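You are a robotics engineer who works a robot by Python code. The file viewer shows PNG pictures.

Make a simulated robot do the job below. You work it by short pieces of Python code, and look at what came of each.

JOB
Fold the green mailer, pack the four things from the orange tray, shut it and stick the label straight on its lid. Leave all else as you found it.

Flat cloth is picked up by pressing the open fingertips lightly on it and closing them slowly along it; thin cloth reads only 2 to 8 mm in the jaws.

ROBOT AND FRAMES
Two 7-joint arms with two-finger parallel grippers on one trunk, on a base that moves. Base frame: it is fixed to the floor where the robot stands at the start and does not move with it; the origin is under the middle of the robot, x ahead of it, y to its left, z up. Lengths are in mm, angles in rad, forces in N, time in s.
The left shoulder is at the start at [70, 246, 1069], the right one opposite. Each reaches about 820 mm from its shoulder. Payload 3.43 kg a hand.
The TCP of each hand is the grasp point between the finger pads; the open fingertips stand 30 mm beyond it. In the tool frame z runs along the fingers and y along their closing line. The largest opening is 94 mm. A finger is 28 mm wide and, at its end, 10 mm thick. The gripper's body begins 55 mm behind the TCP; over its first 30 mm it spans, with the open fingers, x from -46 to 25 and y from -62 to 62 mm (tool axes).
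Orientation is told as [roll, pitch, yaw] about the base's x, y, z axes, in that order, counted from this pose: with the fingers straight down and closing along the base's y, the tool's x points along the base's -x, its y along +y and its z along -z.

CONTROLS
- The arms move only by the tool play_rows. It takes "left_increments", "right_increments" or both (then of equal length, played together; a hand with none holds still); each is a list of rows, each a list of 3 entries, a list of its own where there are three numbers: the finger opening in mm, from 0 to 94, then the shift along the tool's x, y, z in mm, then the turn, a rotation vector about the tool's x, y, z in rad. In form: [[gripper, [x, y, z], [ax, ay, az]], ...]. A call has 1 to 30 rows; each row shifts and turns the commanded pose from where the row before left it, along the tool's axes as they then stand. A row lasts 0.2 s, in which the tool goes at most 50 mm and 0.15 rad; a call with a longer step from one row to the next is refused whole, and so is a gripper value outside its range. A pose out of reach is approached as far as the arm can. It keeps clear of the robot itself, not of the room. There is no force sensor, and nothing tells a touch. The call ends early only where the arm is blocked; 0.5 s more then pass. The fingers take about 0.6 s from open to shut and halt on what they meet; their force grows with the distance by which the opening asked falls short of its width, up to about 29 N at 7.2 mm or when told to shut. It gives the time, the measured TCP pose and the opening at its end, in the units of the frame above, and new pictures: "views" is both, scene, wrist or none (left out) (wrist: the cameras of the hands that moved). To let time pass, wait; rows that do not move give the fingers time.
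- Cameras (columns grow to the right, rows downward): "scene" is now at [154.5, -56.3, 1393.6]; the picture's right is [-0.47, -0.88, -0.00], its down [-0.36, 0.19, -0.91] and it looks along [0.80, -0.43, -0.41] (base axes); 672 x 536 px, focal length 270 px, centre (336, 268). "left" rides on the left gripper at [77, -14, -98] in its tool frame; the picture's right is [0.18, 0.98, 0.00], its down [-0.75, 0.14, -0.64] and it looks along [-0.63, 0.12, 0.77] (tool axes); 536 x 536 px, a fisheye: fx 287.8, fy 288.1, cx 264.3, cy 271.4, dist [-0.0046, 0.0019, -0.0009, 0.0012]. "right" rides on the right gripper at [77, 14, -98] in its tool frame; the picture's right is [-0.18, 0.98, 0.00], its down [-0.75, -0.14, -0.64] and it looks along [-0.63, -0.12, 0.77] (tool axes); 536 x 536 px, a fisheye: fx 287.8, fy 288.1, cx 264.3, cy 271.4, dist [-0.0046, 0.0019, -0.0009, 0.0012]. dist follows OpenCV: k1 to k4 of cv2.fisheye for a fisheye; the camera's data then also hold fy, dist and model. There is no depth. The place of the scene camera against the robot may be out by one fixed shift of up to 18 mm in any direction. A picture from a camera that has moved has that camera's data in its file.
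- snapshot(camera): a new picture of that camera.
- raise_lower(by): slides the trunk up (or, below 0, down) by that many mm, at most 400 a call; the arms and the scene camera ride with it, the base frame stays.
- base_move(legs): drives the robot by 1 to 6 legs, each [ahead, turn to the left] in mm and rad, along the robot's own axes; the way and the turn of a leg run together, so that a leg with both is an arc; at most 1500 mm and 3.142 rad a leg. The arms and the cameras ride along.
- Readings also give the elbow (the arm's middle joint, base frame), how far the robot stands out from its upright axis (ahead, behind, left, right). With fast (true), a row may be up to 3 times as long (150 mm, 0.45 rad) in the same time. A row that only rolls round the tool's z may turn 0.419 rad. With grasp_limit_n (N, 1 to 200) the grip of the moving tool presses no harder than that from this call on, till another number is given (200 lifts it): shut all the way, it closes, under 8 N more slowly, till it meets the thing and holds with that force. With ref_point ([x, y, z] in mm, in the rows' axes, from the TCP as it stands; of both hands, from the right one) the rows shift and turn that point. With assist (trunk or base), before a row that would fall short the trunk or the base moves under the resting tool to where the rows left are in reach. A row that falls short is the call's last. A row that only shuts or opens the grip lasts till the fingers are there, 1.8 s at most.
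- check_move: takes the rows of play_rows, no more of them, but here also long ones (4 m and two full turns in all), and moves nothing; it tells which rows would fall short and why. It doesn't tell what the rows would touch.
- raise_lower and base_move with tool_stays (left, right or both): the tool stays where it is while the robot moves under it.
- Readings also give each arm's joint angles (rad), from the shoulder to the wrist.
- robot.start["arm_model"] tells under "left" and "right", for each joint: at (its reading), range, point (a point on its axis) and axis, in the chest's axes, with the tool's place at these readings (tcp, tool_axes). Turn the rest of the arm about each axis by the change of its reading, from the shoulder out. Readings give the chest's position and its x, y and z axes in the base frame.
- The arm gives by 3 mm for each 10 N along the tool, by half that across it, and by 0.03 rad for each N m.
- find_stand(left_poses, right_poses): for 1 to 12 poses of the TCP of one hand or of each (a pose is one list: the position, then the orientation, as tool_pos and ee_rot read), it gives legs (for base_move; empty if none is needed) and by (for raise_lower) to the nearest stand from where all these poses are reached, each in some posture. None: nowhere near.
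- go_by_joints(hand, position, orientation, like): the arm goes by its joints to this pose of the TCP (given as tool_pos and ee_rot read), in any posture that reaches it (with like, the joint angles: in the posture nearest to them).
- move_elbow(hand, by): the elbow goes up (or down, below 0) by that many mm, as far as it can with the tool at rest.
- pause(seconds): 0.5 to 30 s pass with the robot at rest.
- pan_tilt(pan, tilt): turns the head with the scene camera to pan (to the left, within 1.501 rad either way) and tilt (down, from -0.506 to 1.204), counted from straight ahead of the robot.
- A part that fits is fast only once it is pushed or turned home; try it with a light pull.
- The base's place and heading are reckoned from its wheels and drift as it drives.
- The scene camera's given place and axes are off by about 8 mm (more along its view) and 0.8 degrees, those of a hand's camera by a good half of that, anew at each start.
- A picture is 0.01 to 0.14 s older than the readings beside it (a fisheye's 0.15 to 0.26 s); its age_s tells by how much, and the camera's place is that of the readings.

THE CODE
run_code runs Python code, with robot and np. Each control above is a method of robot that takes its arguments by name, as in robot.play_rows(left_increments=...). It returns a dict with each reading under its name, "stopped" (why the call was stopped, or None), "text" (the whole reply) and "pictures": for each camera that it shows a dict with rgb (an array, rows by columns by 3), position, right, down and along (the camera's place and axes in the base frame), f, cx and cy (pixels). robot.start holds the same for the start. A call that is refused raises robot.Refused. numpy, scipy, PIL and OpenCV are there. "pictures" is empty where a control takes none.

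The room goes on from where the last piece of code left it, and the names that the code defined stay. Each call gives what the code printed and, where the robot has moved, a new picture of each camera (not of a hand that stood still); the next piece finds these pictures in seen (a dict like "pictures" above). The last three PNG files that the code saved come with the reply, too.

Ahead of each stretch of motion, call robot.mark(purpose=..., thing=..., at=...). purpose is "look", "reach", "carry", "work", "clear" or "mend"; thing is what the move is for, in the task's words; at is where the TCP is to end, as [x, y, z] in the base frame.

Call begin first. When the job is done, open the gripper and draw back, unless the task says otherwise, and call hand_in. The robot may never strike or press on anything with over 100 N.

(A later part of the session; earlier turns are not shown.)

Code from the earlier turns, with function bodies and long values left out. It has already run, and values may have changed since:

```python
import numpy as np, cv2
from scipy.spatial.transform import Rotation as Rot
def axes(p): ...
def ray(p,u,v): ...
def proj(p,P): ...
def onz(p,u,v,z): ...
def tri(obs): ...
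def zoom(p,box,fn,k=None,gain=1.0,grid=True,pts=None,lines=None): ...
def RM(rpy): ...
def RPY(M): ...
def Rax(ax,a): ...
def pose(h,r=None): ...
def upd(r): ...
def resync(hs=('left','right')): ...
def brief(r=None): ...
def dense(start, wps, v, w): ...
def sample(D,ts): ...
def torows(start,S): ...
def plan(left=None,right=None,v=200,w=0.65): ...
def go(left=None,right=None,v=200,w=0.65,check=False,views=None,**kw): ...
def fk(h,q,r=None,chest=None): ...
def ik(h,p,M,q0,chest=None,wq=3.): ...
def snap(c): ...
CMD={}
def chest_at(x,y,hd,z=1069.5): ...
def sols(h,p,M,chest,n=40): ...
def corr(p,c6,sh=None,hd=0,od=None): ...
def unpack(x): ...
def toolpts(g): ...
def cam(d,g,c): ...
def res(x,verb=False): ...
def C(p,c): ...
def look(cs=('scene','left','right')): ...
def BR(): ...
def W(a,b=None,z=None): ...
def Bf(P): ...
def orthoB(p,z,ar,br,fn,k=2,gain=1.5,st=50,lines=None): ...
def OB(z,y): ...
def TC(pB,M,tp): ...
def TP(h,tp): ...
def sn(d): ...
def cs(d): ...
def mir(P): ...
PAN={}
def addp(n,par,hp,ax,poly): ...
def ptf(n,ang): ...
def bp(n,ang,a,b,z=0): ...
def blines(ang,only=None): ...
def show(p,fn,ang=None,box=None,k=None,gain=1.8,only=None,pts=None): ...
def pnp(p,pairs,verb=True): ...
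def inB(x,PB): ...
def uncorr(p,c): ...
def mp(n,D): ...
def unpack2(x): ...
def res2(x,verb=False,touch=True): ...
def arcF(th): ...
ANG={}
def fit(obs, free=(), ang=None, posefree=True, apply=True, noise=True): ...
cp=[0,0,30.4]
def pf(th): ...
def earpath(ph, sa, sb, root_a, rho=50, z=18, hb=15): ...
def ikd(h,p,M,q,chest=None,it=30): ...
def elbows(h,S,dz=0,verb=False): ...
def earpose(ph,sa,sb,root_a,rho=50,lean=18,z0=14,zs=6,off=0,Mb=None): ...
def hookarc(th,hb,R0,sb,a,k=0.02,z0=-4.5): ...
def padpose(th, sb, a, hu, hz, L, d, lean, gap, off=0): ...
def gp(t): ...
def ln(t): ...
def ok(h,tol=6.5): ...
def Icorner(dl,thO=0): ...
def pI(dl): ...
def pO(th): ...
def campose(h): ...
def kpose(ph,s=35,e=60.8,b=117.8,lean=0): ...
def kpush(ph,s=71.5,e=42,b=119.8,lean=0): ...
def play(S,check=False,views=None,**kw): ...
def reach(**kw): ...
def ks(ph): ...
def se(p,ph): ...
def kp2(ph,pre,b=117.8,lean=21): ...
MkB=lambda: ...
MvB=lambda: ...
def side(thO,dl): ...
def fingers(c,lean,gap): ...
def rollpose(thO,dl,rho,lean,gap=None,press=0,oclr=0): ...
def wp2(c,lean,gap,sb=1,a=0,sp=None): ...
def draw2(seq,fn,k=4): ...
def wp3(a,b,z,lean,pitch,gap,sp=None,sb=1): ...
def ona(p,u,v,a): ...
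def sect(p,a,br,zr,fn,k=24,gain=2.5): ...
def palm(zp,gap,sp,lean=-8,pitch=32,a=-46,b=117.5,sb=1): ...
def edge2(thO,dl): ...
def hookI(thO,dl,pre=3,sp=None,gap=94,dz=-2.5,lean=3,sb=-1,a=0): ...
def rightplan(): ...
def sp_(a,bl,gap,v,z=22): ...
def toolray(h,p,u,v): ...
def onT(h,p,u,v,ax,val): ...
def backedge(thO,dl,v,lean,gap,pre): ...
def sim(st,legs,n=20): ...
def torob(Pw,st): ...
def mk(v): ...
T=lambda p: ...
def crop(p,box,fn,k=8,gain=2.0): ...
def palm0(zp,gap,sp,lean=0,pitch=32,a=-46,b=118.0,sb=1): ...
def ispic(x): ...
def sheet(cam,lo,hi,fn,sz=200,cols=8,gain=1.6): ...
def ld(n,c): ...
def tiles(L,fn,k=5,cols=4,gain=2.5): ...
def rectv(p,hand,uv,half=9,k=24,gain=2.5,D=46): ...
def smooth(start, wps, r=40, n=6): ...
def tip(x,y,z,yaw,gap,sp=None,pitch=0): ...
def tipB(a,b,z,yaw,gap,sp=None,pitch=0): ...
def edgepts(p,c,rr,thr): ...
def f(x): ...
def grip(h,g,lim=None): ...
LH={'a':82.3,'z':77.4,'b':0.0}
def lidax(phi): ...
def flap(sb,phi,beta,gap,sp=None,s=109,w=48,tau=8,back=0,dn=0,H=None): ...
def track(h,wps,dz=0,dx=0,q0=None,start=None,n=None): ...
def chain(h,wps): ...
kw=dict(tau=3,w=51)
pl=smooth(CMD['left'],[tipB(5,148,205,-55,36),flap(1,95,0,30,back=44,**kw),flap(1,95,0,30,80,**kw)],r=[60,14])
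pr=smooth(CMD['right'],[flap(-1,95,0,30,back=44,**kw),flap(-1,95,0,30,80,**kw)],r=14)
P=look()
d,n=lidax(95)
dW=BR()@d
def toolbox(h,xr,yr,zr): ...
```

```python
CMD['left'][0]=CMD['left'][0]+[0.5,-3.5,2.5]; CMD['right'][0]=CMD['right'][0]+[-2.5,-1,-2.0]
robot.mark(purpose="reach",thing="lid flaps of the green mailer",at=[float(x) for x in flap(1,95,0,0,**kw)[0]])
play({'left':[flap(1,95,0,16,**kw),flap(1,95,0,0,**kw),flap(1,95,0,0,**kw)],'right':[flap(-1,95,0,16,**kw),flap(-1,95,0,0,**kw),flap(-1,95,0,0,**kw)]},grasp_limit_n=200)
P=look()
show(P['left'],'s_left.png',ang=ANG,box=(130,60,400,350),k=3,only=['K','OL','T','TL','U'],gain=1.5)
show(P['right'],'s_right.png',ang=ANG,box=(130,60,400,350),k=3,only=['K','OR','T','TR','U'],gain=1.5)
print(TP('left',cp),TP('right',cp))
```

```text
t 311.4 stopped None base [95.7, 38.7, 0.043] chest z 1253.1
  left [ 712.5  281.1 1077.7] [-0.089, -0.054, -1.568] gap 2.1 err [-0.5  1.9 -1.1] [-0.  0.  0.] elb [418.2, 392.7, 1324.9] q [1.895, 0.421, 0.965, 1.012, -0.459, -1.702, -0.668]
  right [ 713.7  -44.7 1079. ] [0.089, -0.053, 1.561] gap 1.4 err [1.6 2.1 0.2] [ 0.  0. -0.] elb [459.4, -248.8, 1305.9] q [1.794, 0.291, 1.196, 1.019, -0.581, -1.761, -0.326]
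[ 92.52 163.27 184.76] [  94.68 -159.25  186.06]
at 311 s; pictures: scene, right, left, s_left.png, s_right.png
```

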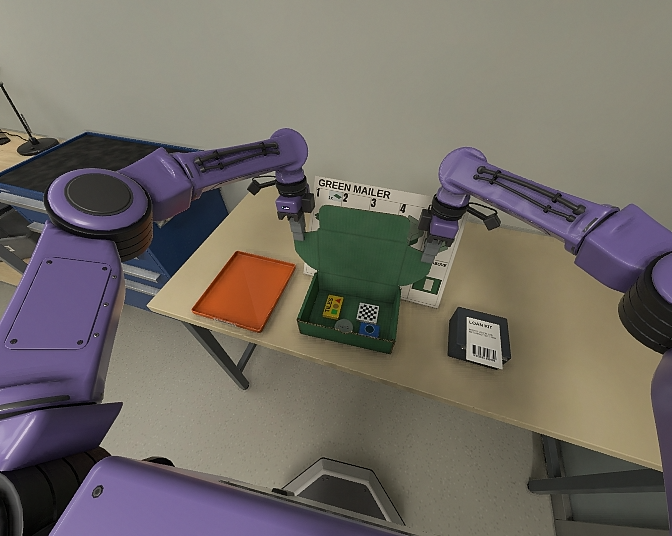

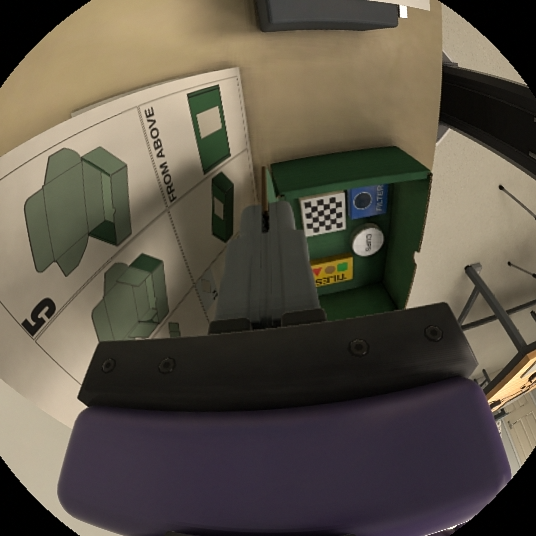

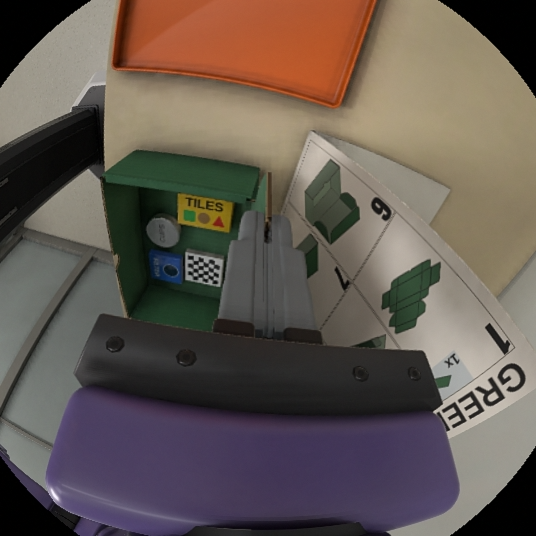

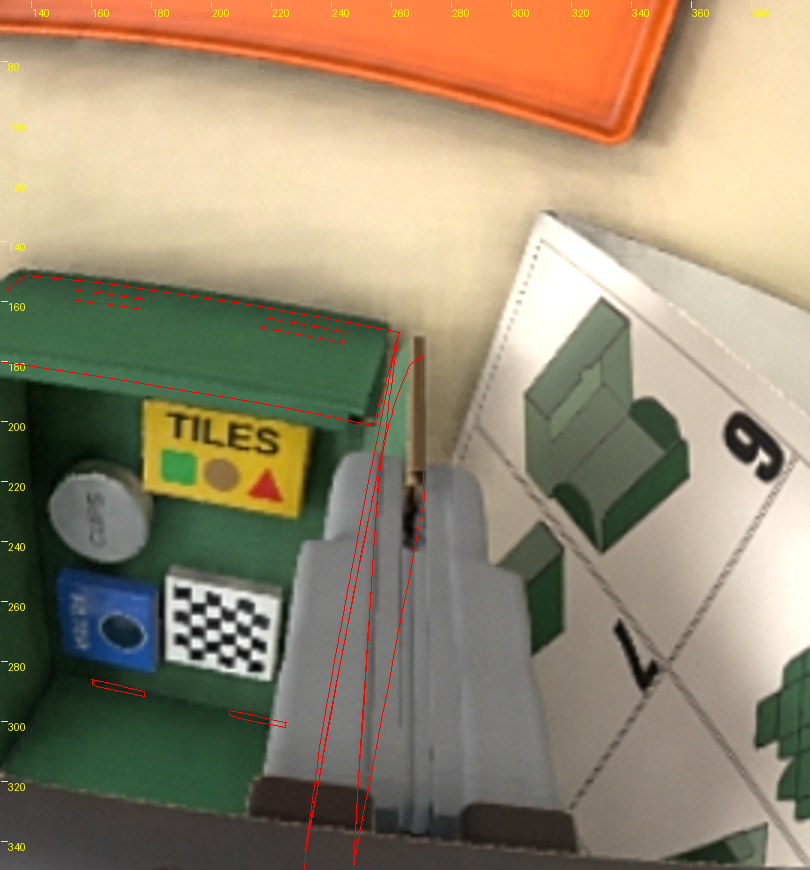

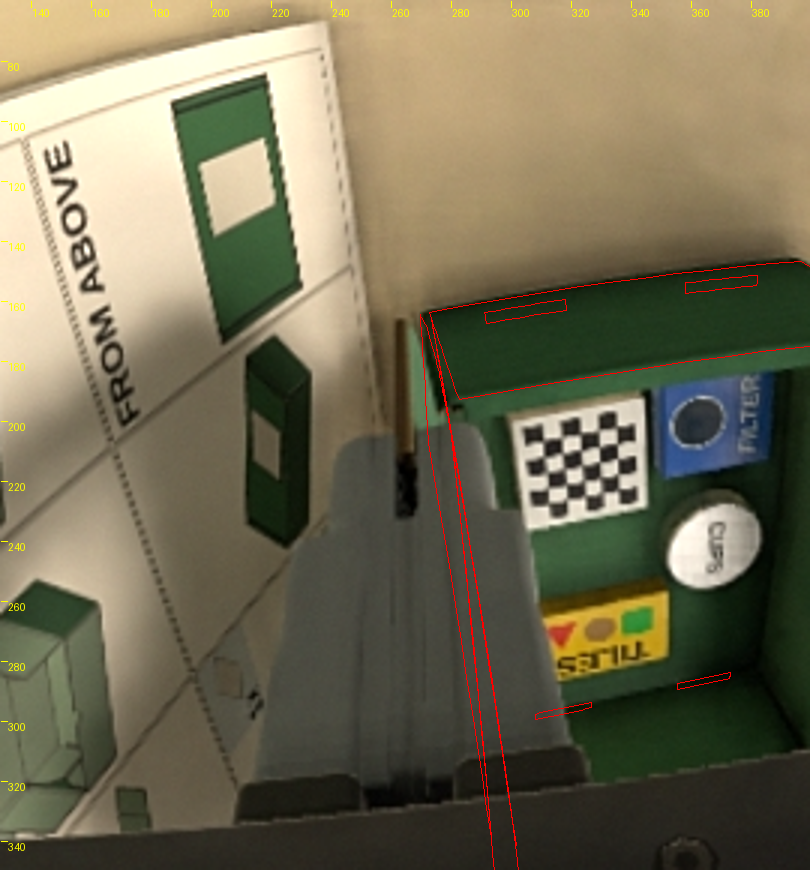

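```python
def seq(sb): return [flap(sb,95-11*(b/96)**2,b,0,**kw) for b in np.arange(4,96.1,4)]
pl,pr=seq(1),seq(-1)
if reach(left=pl,right=pr,w=0.55):
    robot.mark(purpose="work",thing="lid flaps of the green mailer",at=[float(x) for x in pl[-1][0]])
    go(left=pl,right=pr,w=0.55)
    P=look()
    A=dict(ANG,T=2.5,TL=96,TR=96)
    show(P['left'],'s_left.png',ang=A,box=(60,60,400,350),k=4,only=['B','F','K','OL','SL','T','TL','U'],gain=1.8)
    show(P['right'],'s_right.png',ang=A,box=(130,60,470,350),k=4,only=['B','F','K','OR','SR','T','TR','U'],gain=1.8)
    print(TP('left',cp),TP('right',cp))
```

```text
check 17 rows: every row is in reach
t 315.5 stopped None base [95.7, 38.7, 0.043] chest z 1253.3
  left [ 632.2  222.8 1073.7] [-0.009, -0.151, 0.087] gap 2.0 err [-0.5  0.2  0.5] [ 0.    0.01 -0.02] elb [360.9, 385.1, 1432.9] q [2.365, 0.361, 0.55, 1.726, -0.639, -1.0, 1.094]
  right [ 634.2   11.3 1073.3] [0.015, -0.158, -0.095] gap 1.8 err [2.1 1.1 0.1] [ 0.   -0.    0.01] elb [418.6, -227.5, 1408.1] q [2.217, 0.188, 0.796, 1.602, -0.698, -1.138, 1.485]
[ 19.67 106.52 180.95] [  22.51 -105.09  180.58]
at 316 s; pictures: scene, right, left, s_left.png, s_right.png
```

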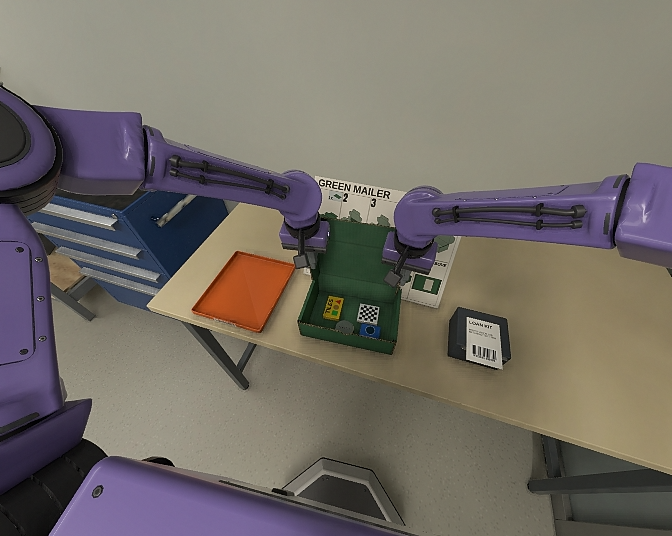

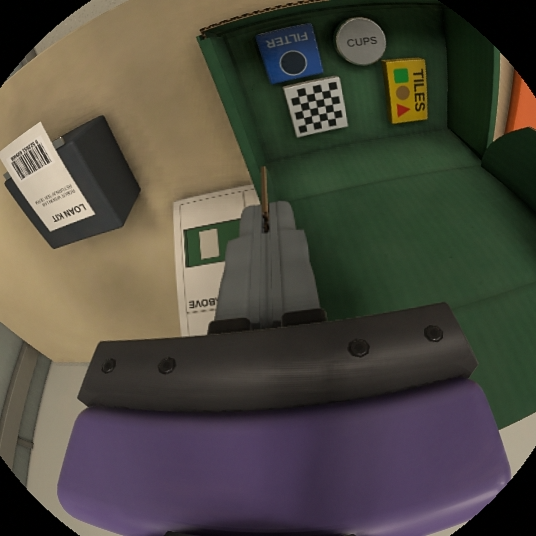

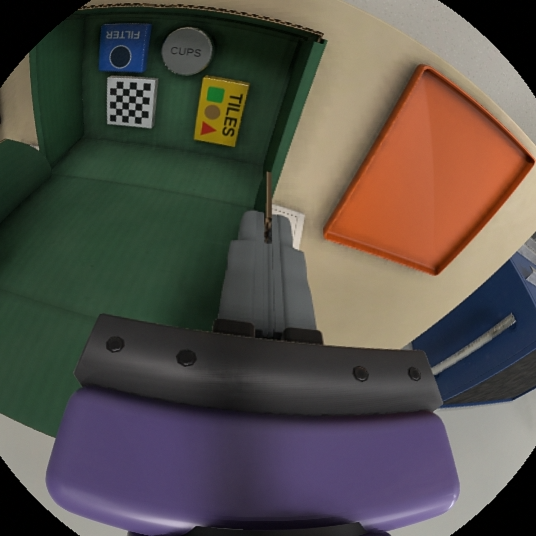

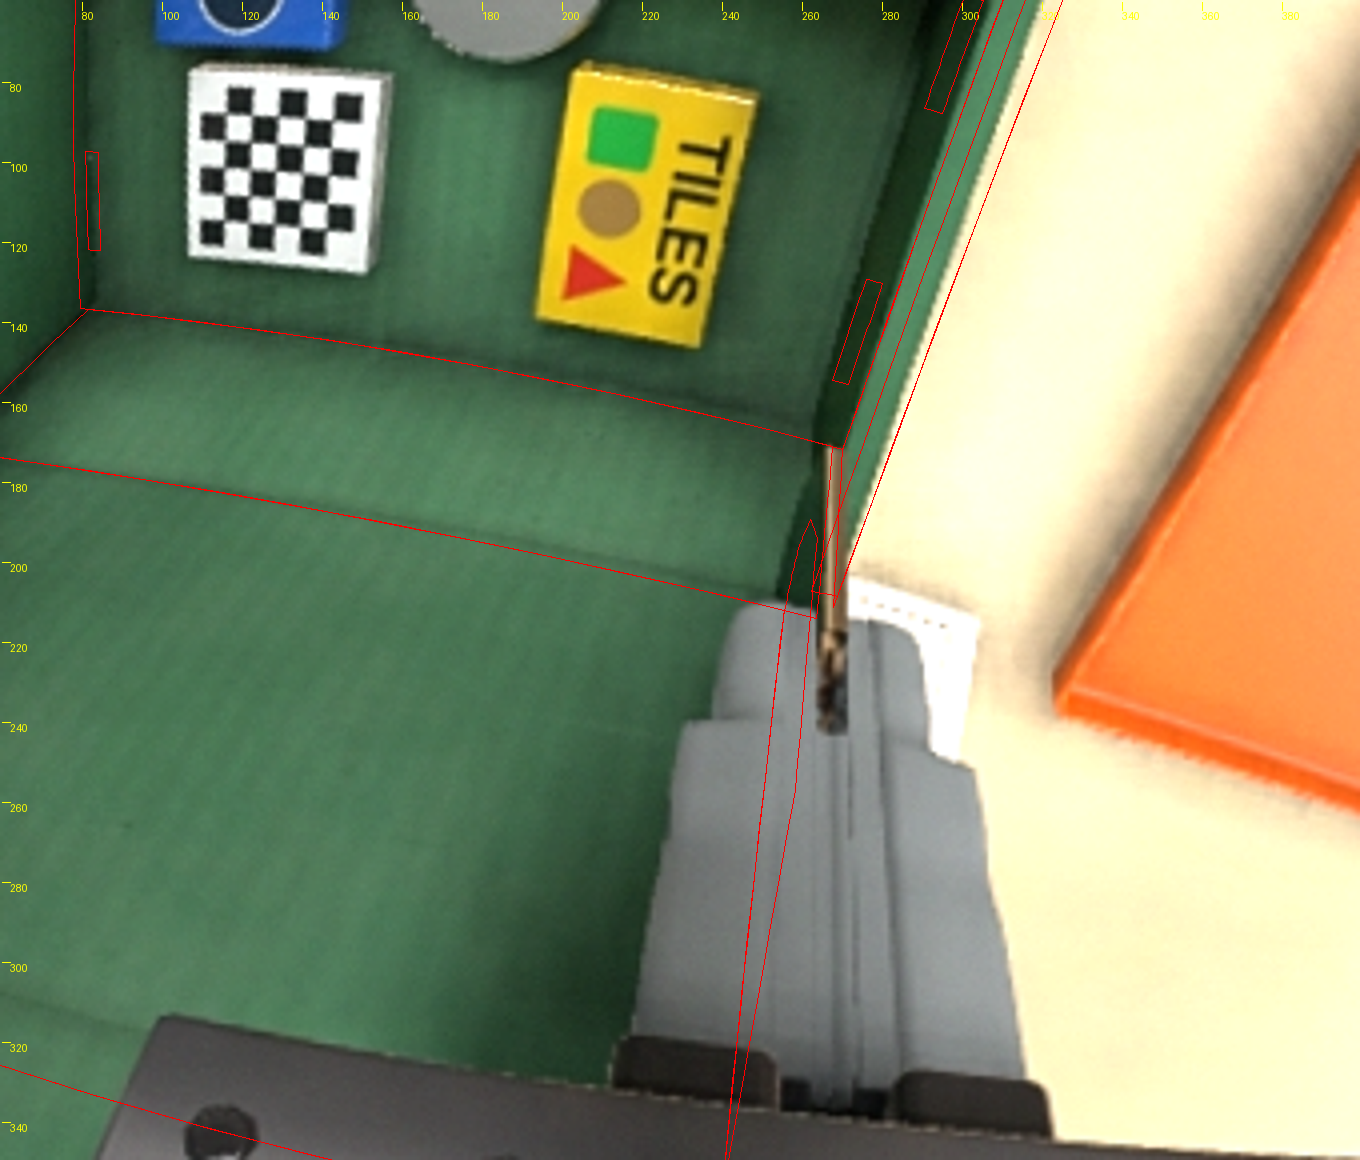

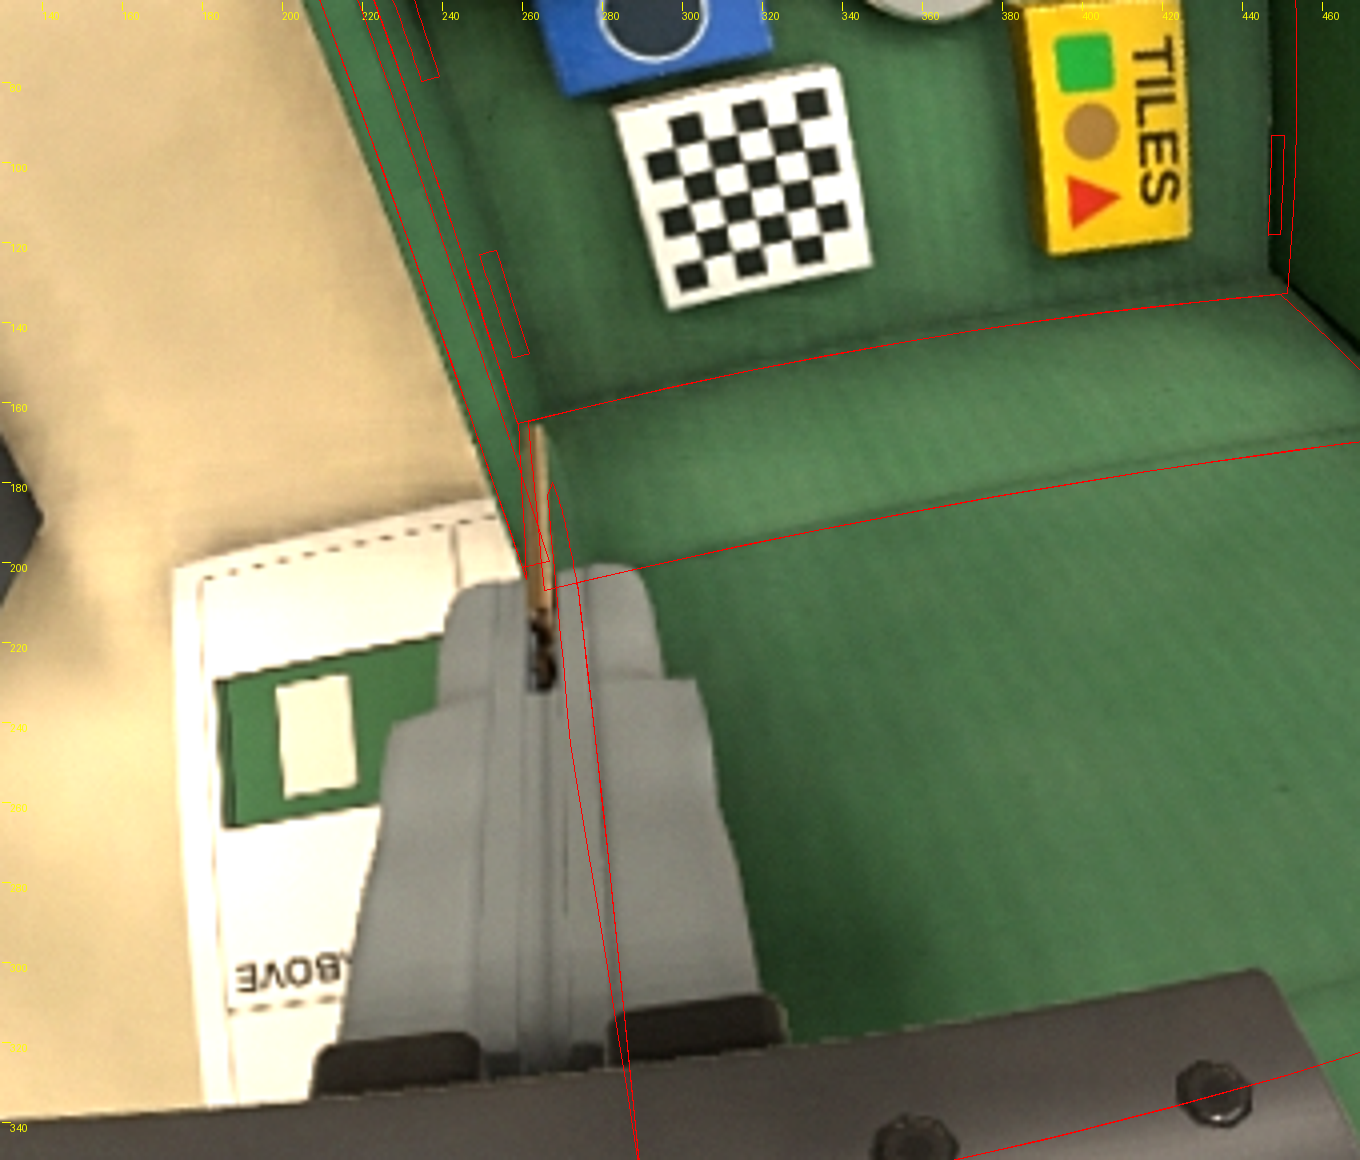

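```python
def seq2(sb): return [flap(sb,f,96,0,H=dict(LH,a=82.3-3*(84-f)/41,z=77.4-0.7*(84-f)/41),**kw) for f in np.linspace(82,43,14)]
pl,pr=seq2(1),seq2(-1)
if reach(left=pl,right=pr,w=0.4):
    robot.mark(purpose="work",thing="lid of the green mailer",at=[float(x) for x in pl[-1][0]])
    go(left=pl,right=pr,w=0.4)
    P=look()
    A=dict(ANG,K=88.7,T=48.3,TL=96,TR=96)
    show(P['left'],'s_left.png',ang=A,box=(0,0,400,350),k=3,only=['B','F','K','OL','OR','T','TR','U'],gain=2.2)
    show(P['right'],'s_right.png',ang=A,box=(130,0,530,350),k=3,only=['B','F','K','OR','OL','T','TL','U'],gain=2.2)
    show(P['scene'],'s_scene.png',ang=A,box=(260,205,460,385),k=6,gain=1.6,only=['B','F','K','OR','OL','T','U'])
    print(TP('left',cp),TP('right',cp))
```

```text
check 10 rows: every row is in reach
t 318.2 stopped None base [95.7, 38.7, 0.043] chest z 1252.8
  left [557.7 222.5 997.1] [-0.109, -0.878, 0.144] gap 2.0 err [-1.  -0.3  1. ] [ 0.01 -0.01 -0.01] elb [376.5, 420.2, 1386.7] q [2.199, 0.494, 0.454, 2.354, -2.463, -1.208, 2.777]
  right [558.5  11.3 999.1] [0.111, -0.864, -0.148] gap 1.7 err [0.4 0.9 3. ] [-0.    0.    0.01] elb [417.9, -156.5, 1411.7] q [2.222, -0.059, 0.665, 2.161, -1.969, -1.239, 3.0]
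[-35.92 106.   115.1 ] [ -34.77 -105.32  116.78]
at 318 s; pictures: scene, right, left, s_left.png, s_right.png, s_scene.png
```

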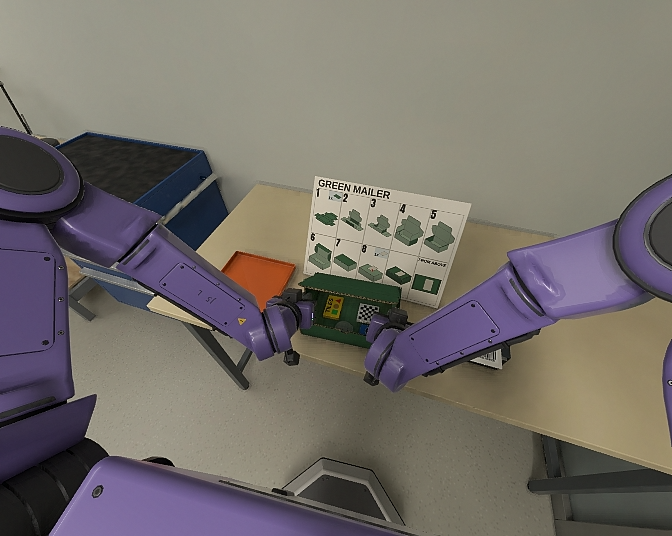

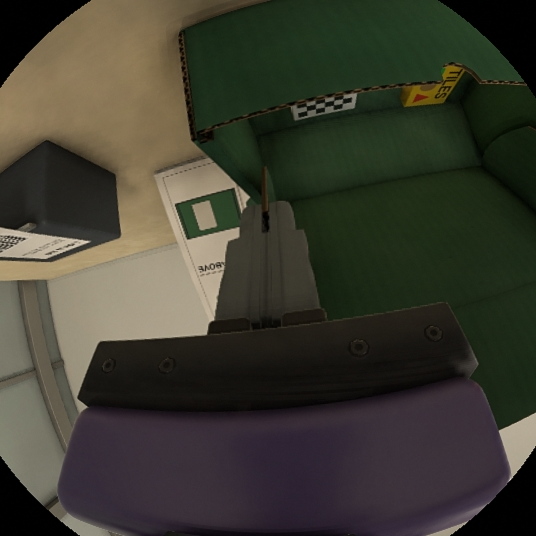

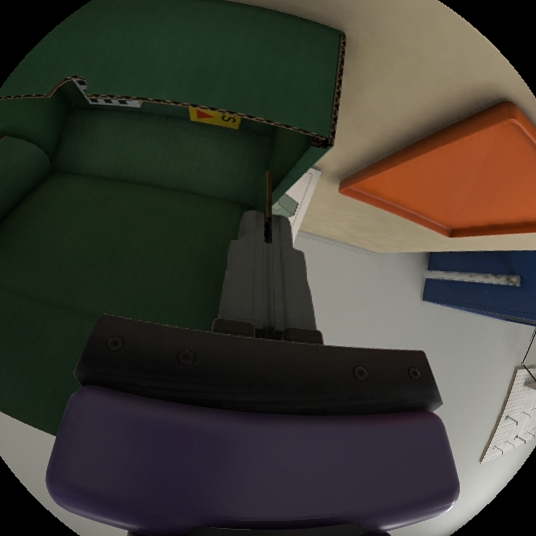

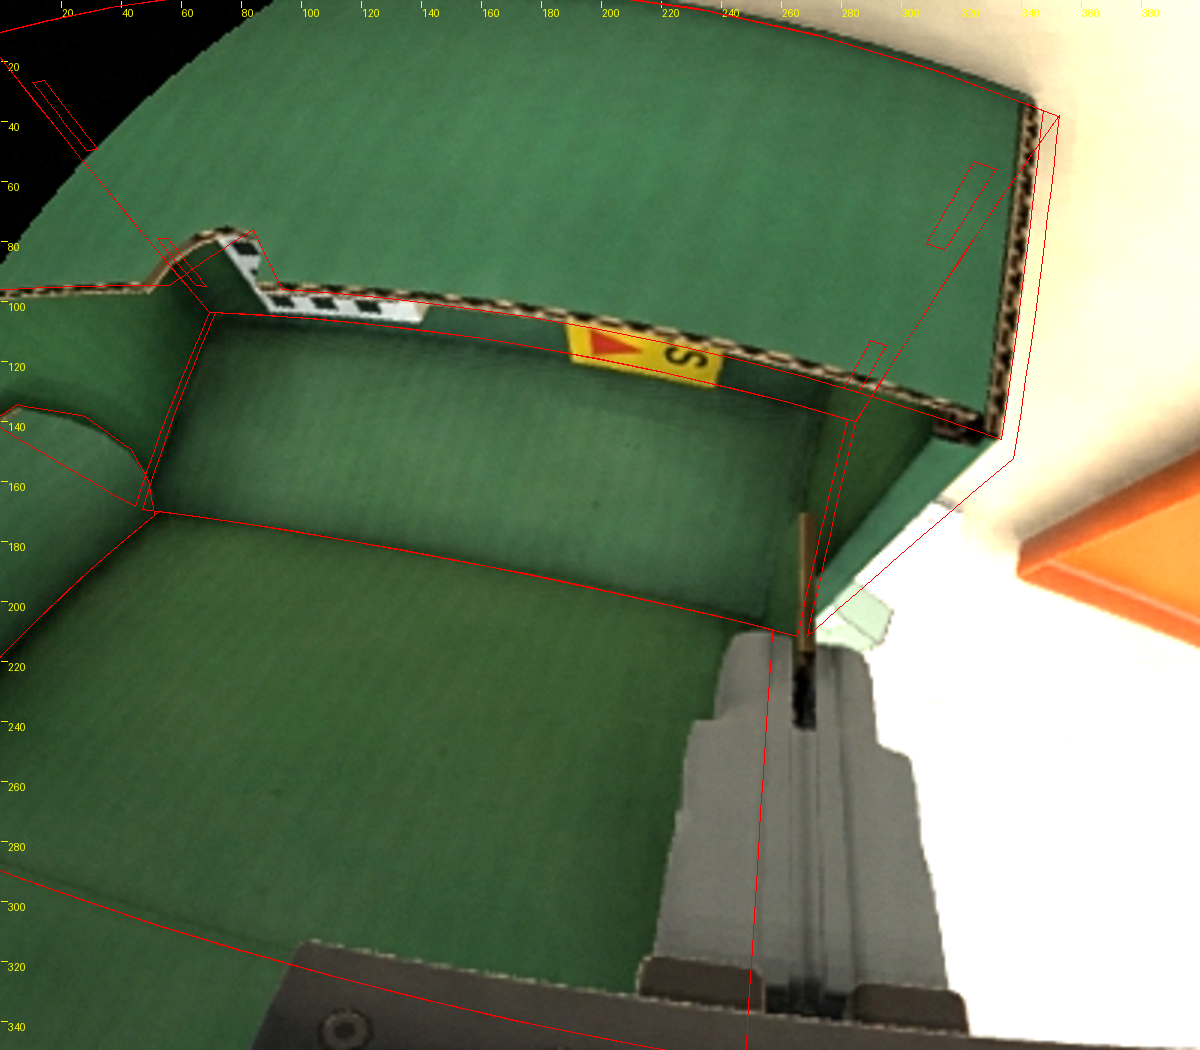

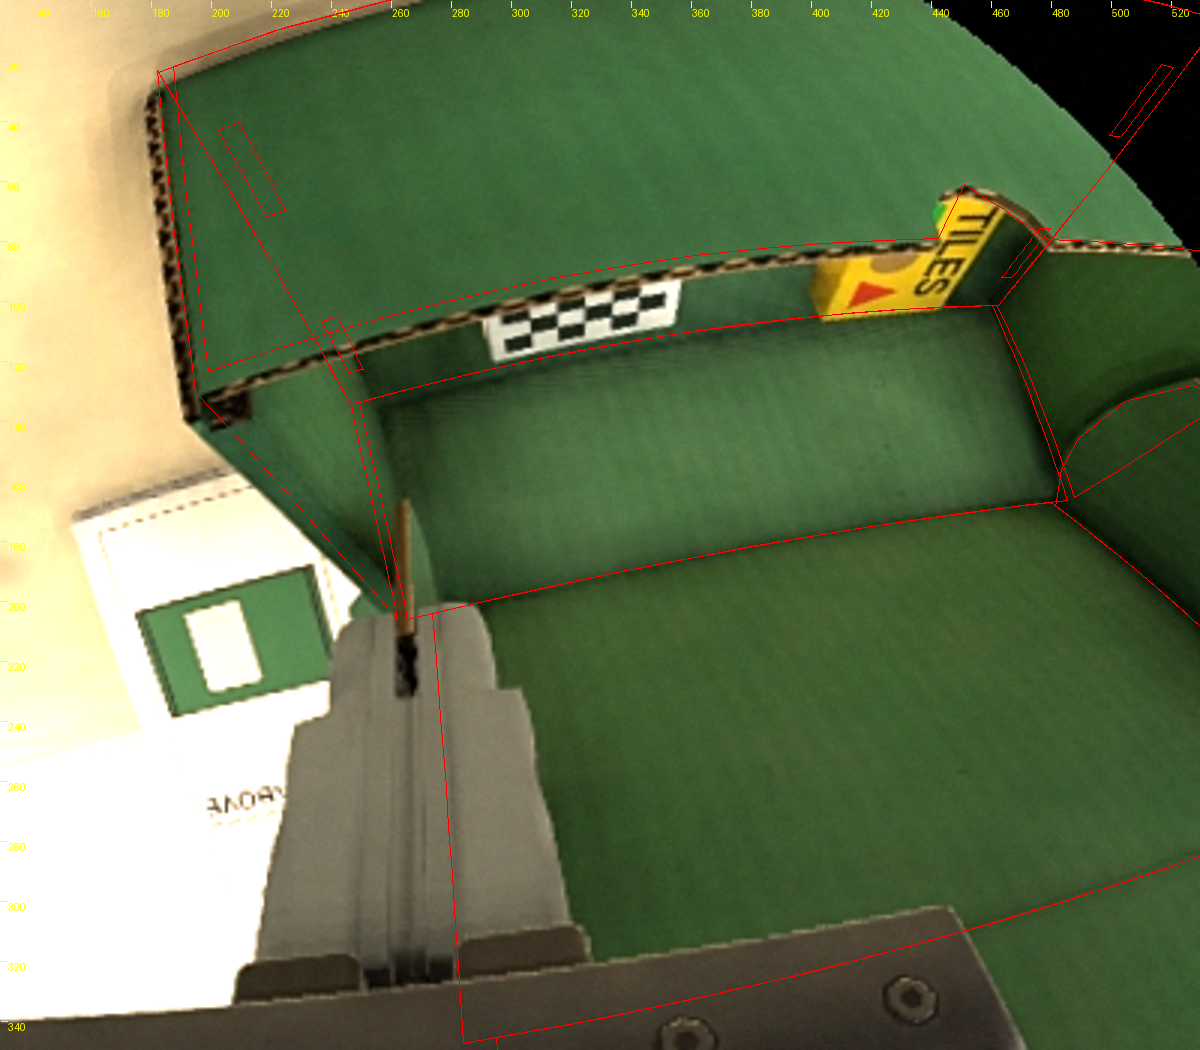

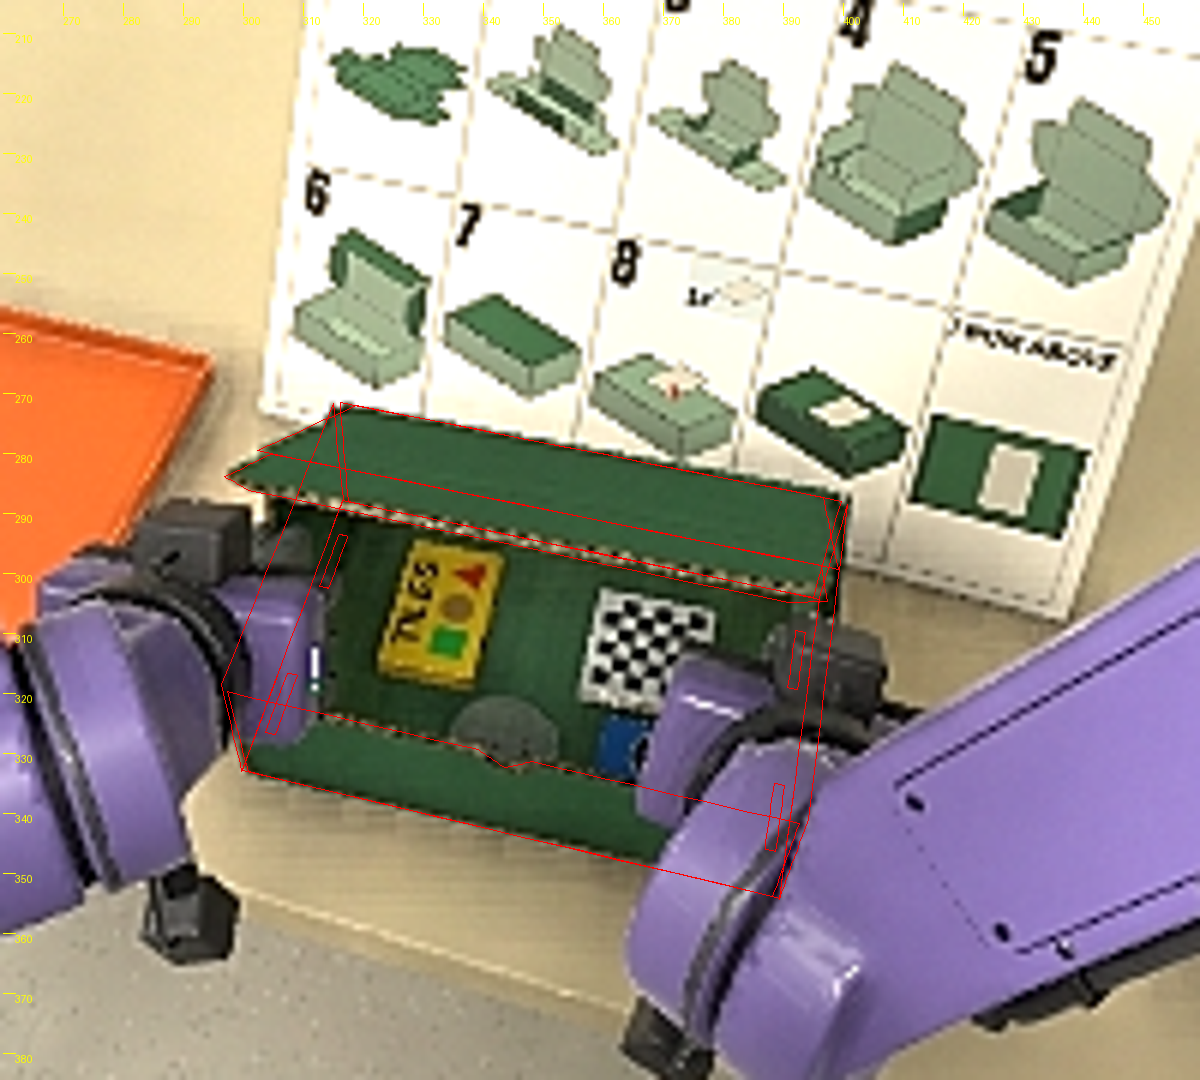

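```python
ANG.update(K=88.7,T=48.3,TL=94,TR=94)
fit([(P['left'],[('OL',-78.5,199.7,332.3,146.3,-2.6),('F',-154.4,11,84,96.3),('F',-154.4,-11,49,97),('K',156,-111,51,170.5)]),
     (P['right'],[('OR',-78.5,-199.7,190.3,139.3,-2.6),('F',-154.4,-11,441,82),('F',-154.4,11,478,83),('K',156,111,481,167)])],free=['K'],apply=True)
from matplotlib.path import Path as MP
```

```text
rms 0.83 shift B [ 1.05 -1.97  0.  ] yaw deg 1.1 {'K': 89.0} cam [ 0.11 -2.27 -0.34 -0.11  2.27  1.33]
Traceback (most recent call last):
  File "code178", line 4, in <module>
    from matplotlib.path import Path as MP
ModuleNotFoundError: No module named 'matplotlib'
at 318 s; pictures: none, as the robot has not moved
```

```python
def cloud(ang,st=4):
    out=[]
    for n,(par,hp,ax,poly) in PAN.items():
        if n in('FL','FR','KL','KR'): continue
        pl_=poly[:,:2].astype(np.float32); lo,hi=pl_.min(0),pl_.max(0)
        g=[(x,y) for x in np.arange(lo[0],hi[0],st) for y in np.arange(lo[1],hi[1],st) if cv2.pointPolygonTest(pl_,(float(x),float(y)),False)>=0]
        for i in range(len(pl_)):
            A,B=pl_[i],pl_[(i+1)%len(pl_)]; g+=list(np.linspace(A,B,int(np.linalg.norm(B-A)/2)+2))
        g=np.c_[np.array(g),np.full(len(g),-1.3)]; Rn,t=ptf(n,ang); out.append(W(g@Rn.T+t))
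    return np.vstack(out)
CARD=np.array([[718+0.058*y+0.39*(z-860),y,z] for y in np.arange(-130,271,5.) for z in np.arange(860,1151,5.)])
def hboxes(h,g):
    cy=-14 if h=='left' else 14; B=[]
    for s in(1,-1):
        B+=[(np.sort([s*g/2,s*(g/2+10)]),(-13.5,13.5),(0,30.4)),(np.sort([s*(g/2-2),s*(g/2+16)]),(-15,15),(-55,5))]
    B+=[((-62,62),(-25,25),(-85,-55)),((-62,62),(-30,30),(-120,-70)),((-17,17),(-47,-20),(-102,-62)),((cy-20,cy+20),(62,105),(-130,-88)),((-48,48),(-48,48),(-160,-115)),((-65,65),(-65,65),(-255,-150))]
    return [np.array([b[1],b[0],b[2]],float) for b in B]
def hdist(h,w,pts):
    q=(pts-w[0])@w[1]; ds=[np.linalg.norm(np.maximum(np.maximum(b[:,0]-q,q-b[:,1]),0),axis=1).min() for b in hboxes(h,w[2])]
    return round(float(min(ds)),1),int(np.argmin(ds))
def hpts(h,w):
    out=[]
    for b in hboxes(h,w[2]):
        g=np.stack(np.meshgrid(*[np.linspace(lo,hi,max(2,int((hi-lo)/8)+1)) for lo,hi in b],indexing='ij'),-1).reshape(-1,3); out.append(g)
    return np.vstack(out)@w[1].T+w[0]
def Mside(pitch,sb=-1):   # fingers pitched toward the robot, closing line in the a-z plane, camera to side sb
    z=np.array([sn(pitch),0,-cs(pitch)]); x=np.array([0,sb,0.]); return BR()@np.array([x,np.cross(z,x),z]).T
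def side(a,b,z,pitch,gap,sp=None,pt=cp):
    M=Mside(pitch); o=(W(np.array([a,b,z],float))-M@np.array(pt,float),M,float(gap)); return o+(sp,) if sp else o
print(Mside(20).round(2))
C0=cloud(ANG)
H0=bp('K',ANG,156*.9945,0,0); print('H',H0)
d,n=lidax(43); c=H0+d*212-n*(2.6+2.0); print(c)
p0,M0,_=CMD['right']
def mixM(A,B,t): return A@Rot.from_rotvec(Rot.from_matrix(A.T@B).as_rotvec()*t).as_matrix()
def atB(a,b,z,M,gap,sp=None):
    o=(W(np.array([a,b,z],float))-M@np.array(cp),M,float(gap)); return o+(sp,) if sp else o
ptA=[0,8.8,29.2]
Mt=Mside(20)
pr=smooth(CMD['right'],[(p0+BR()@[0,-2,0]-M0[:,2]*3,M0,18.,20),(p0+BR()@[0,-4,0]-M0[:,2]*38,M0,18.,110),atB(-68,-150,165,mixM(M0,Mt,.2),8),atB(-72,-135,255,mixM(M0,Mt,.65),0),side(c[0]-3,-50,c[2]+28,20,0,pt=ptA),side(c[0],-50,c[2],20,0,60,pt=ptA)],r=[0,8,35,35,14])
S=plan(right=pr)['right']; Lp=hpts('left',CMD['left'])
for w in S: print(Bf(w[0]+w[1]@cp).round(0),round(w[2]),hdist('right',w,C0),hdist('right',w,Lp))
print(reach(right=pr))
```

```text
[[ 0.02 -0.94  0.34]
 [-1.   -0.02  0.01]
 [ 0.   -0.34 -0.94]]
H [78.87  0.   77.56]
[-73.04   0.   225.51]
[ -39. -105.  115.] 10 (0.9, 2) (67.9, 9)
[ -50. -106.  124.] 18 (7.1, 2) (69.5, 9)
[ -67. -110.  140.] 17 (17.9, 0) (76.4, 9)
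[ -67. -126.  150.] 14 (21.6, 0) (105.9, 9)
[ -68. -138.  161.] 10 (28.7, 0) (125.0, 9)
[ -68. -144.  173.] 8 (26.7, 1) (129.5, 9)
[ -69. -145.  187.] 6 (22.8, 1) (130.5, 9)
[ -69. -143.  201.] 5 (21.7, 1) (129.3, 9)
[ -70. -141.  216.] 3 (19.3, 0) (128.4, 9)
[ -71. -138.  230.] 2 (21.0, 0) (127.7, 9)
[ -71. -132.  241.] 1 (25.8, 0) (124.8, 9)
[ -71. -123.  250.] 0 (27.6, 0) (118.8, 9)
[ -71. -110.  254.] 0 (25.9, 0) (109.1, 9)
[-70. -93. 255.] 0 (22.5, 0) (95.3, 9)
[-69. -75. 255.] 0 (22.0, 0) (81.8, 9)
[-68. -57. 254.] 0 (22.8, 0) (69.3, 9)
[-66. -50. 245.] 0 (15.2, 0) (58.7, 9)
[-65. -50. 233.] 0 (6.9, 0) (51.5, 9)
[-64. -50. 227.] 0 (3.0, 0) (48.7, 9)
check 19 rows: every row is in reach
True
at 318 s; pictures: scene
```

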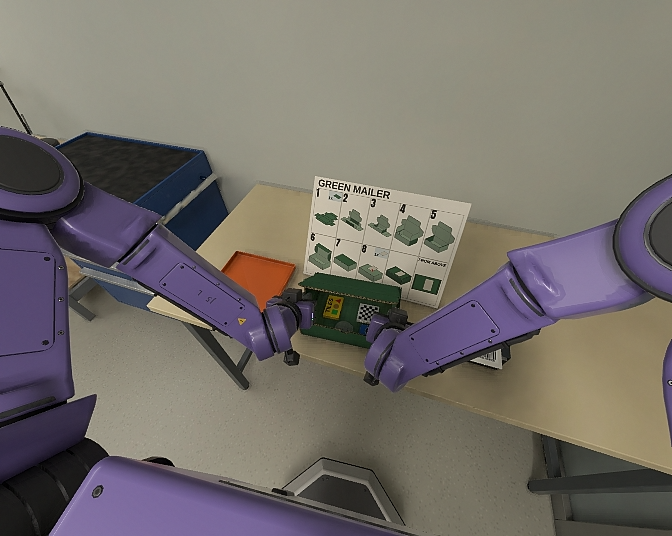

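```python
robot.mark(purpose="reach",thing="tuck flap of the lid",at=[float(x) for x in pr[-1][0]])
grip('right',18)
pr=smooth(CMD['right'],[(p0+BR()@[0,-4,0]-M0[:,2]*38,M0,18.,110),atB(-68,-150,165,mixM(M0,Mt,.2),8),atB(-72,-135,255,mixM(M0,Mt,.65),0),side(c[0]-3,-50,c[2]+28,20,0,pt=ptA),side(c[0],-50,c[2]+1,20,0,60,pt=ptA)],r=[8,35,35,14])
if reach(right=pr):
    go(right=pr)
    P=look()
    show(P['left'],'s_left.png',ang=ANG,box=(0,0,400,450),k=3,only=['B','F','K','OL','OR','T','TR','U'],gain=2.2)
    show(P['right'],'s_right.png',ang=ANG,box=(100,60,450,380),k=4,only=['B','F','K','OR','OL','T','TR','U'],gain=1.5)
    print(TP('left',cp),TP('right',ptA))
```

```text
gap 17.9 t 318.9
check 19 rows: every row is in reach
t 323.1 stopped None base [95.7, 38.7, 0.043] chest z 1252.0
  left [558.1 225.  997.2] [-0.117, -0.878, 0.152] gap 2.0 err [-0.6  2.2  1.1] [ 0.   -0.01 -0.01] elb [375.4, 424.6, 1385.2] q [2.201, 0.499, 0.452, 2.356, -2.466, -1.208, 2.779]
  right [ 543.9   62.6 1121.1] [-0.347, -0.002, 1.589] gap 0.0 err [-0.  -0.7  1.4] [0. 0. 0.] elb [378.3, -210.7, 1463.6] q [2.433, 0.147, 0.941, 1.923, -0.89, -1.103, 0.236]
[-34.44 111.1  115.22] [-73.13 -50.61 227.95]
at 323 s; pictures: scene, right, s_left.png, s_right.png
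```

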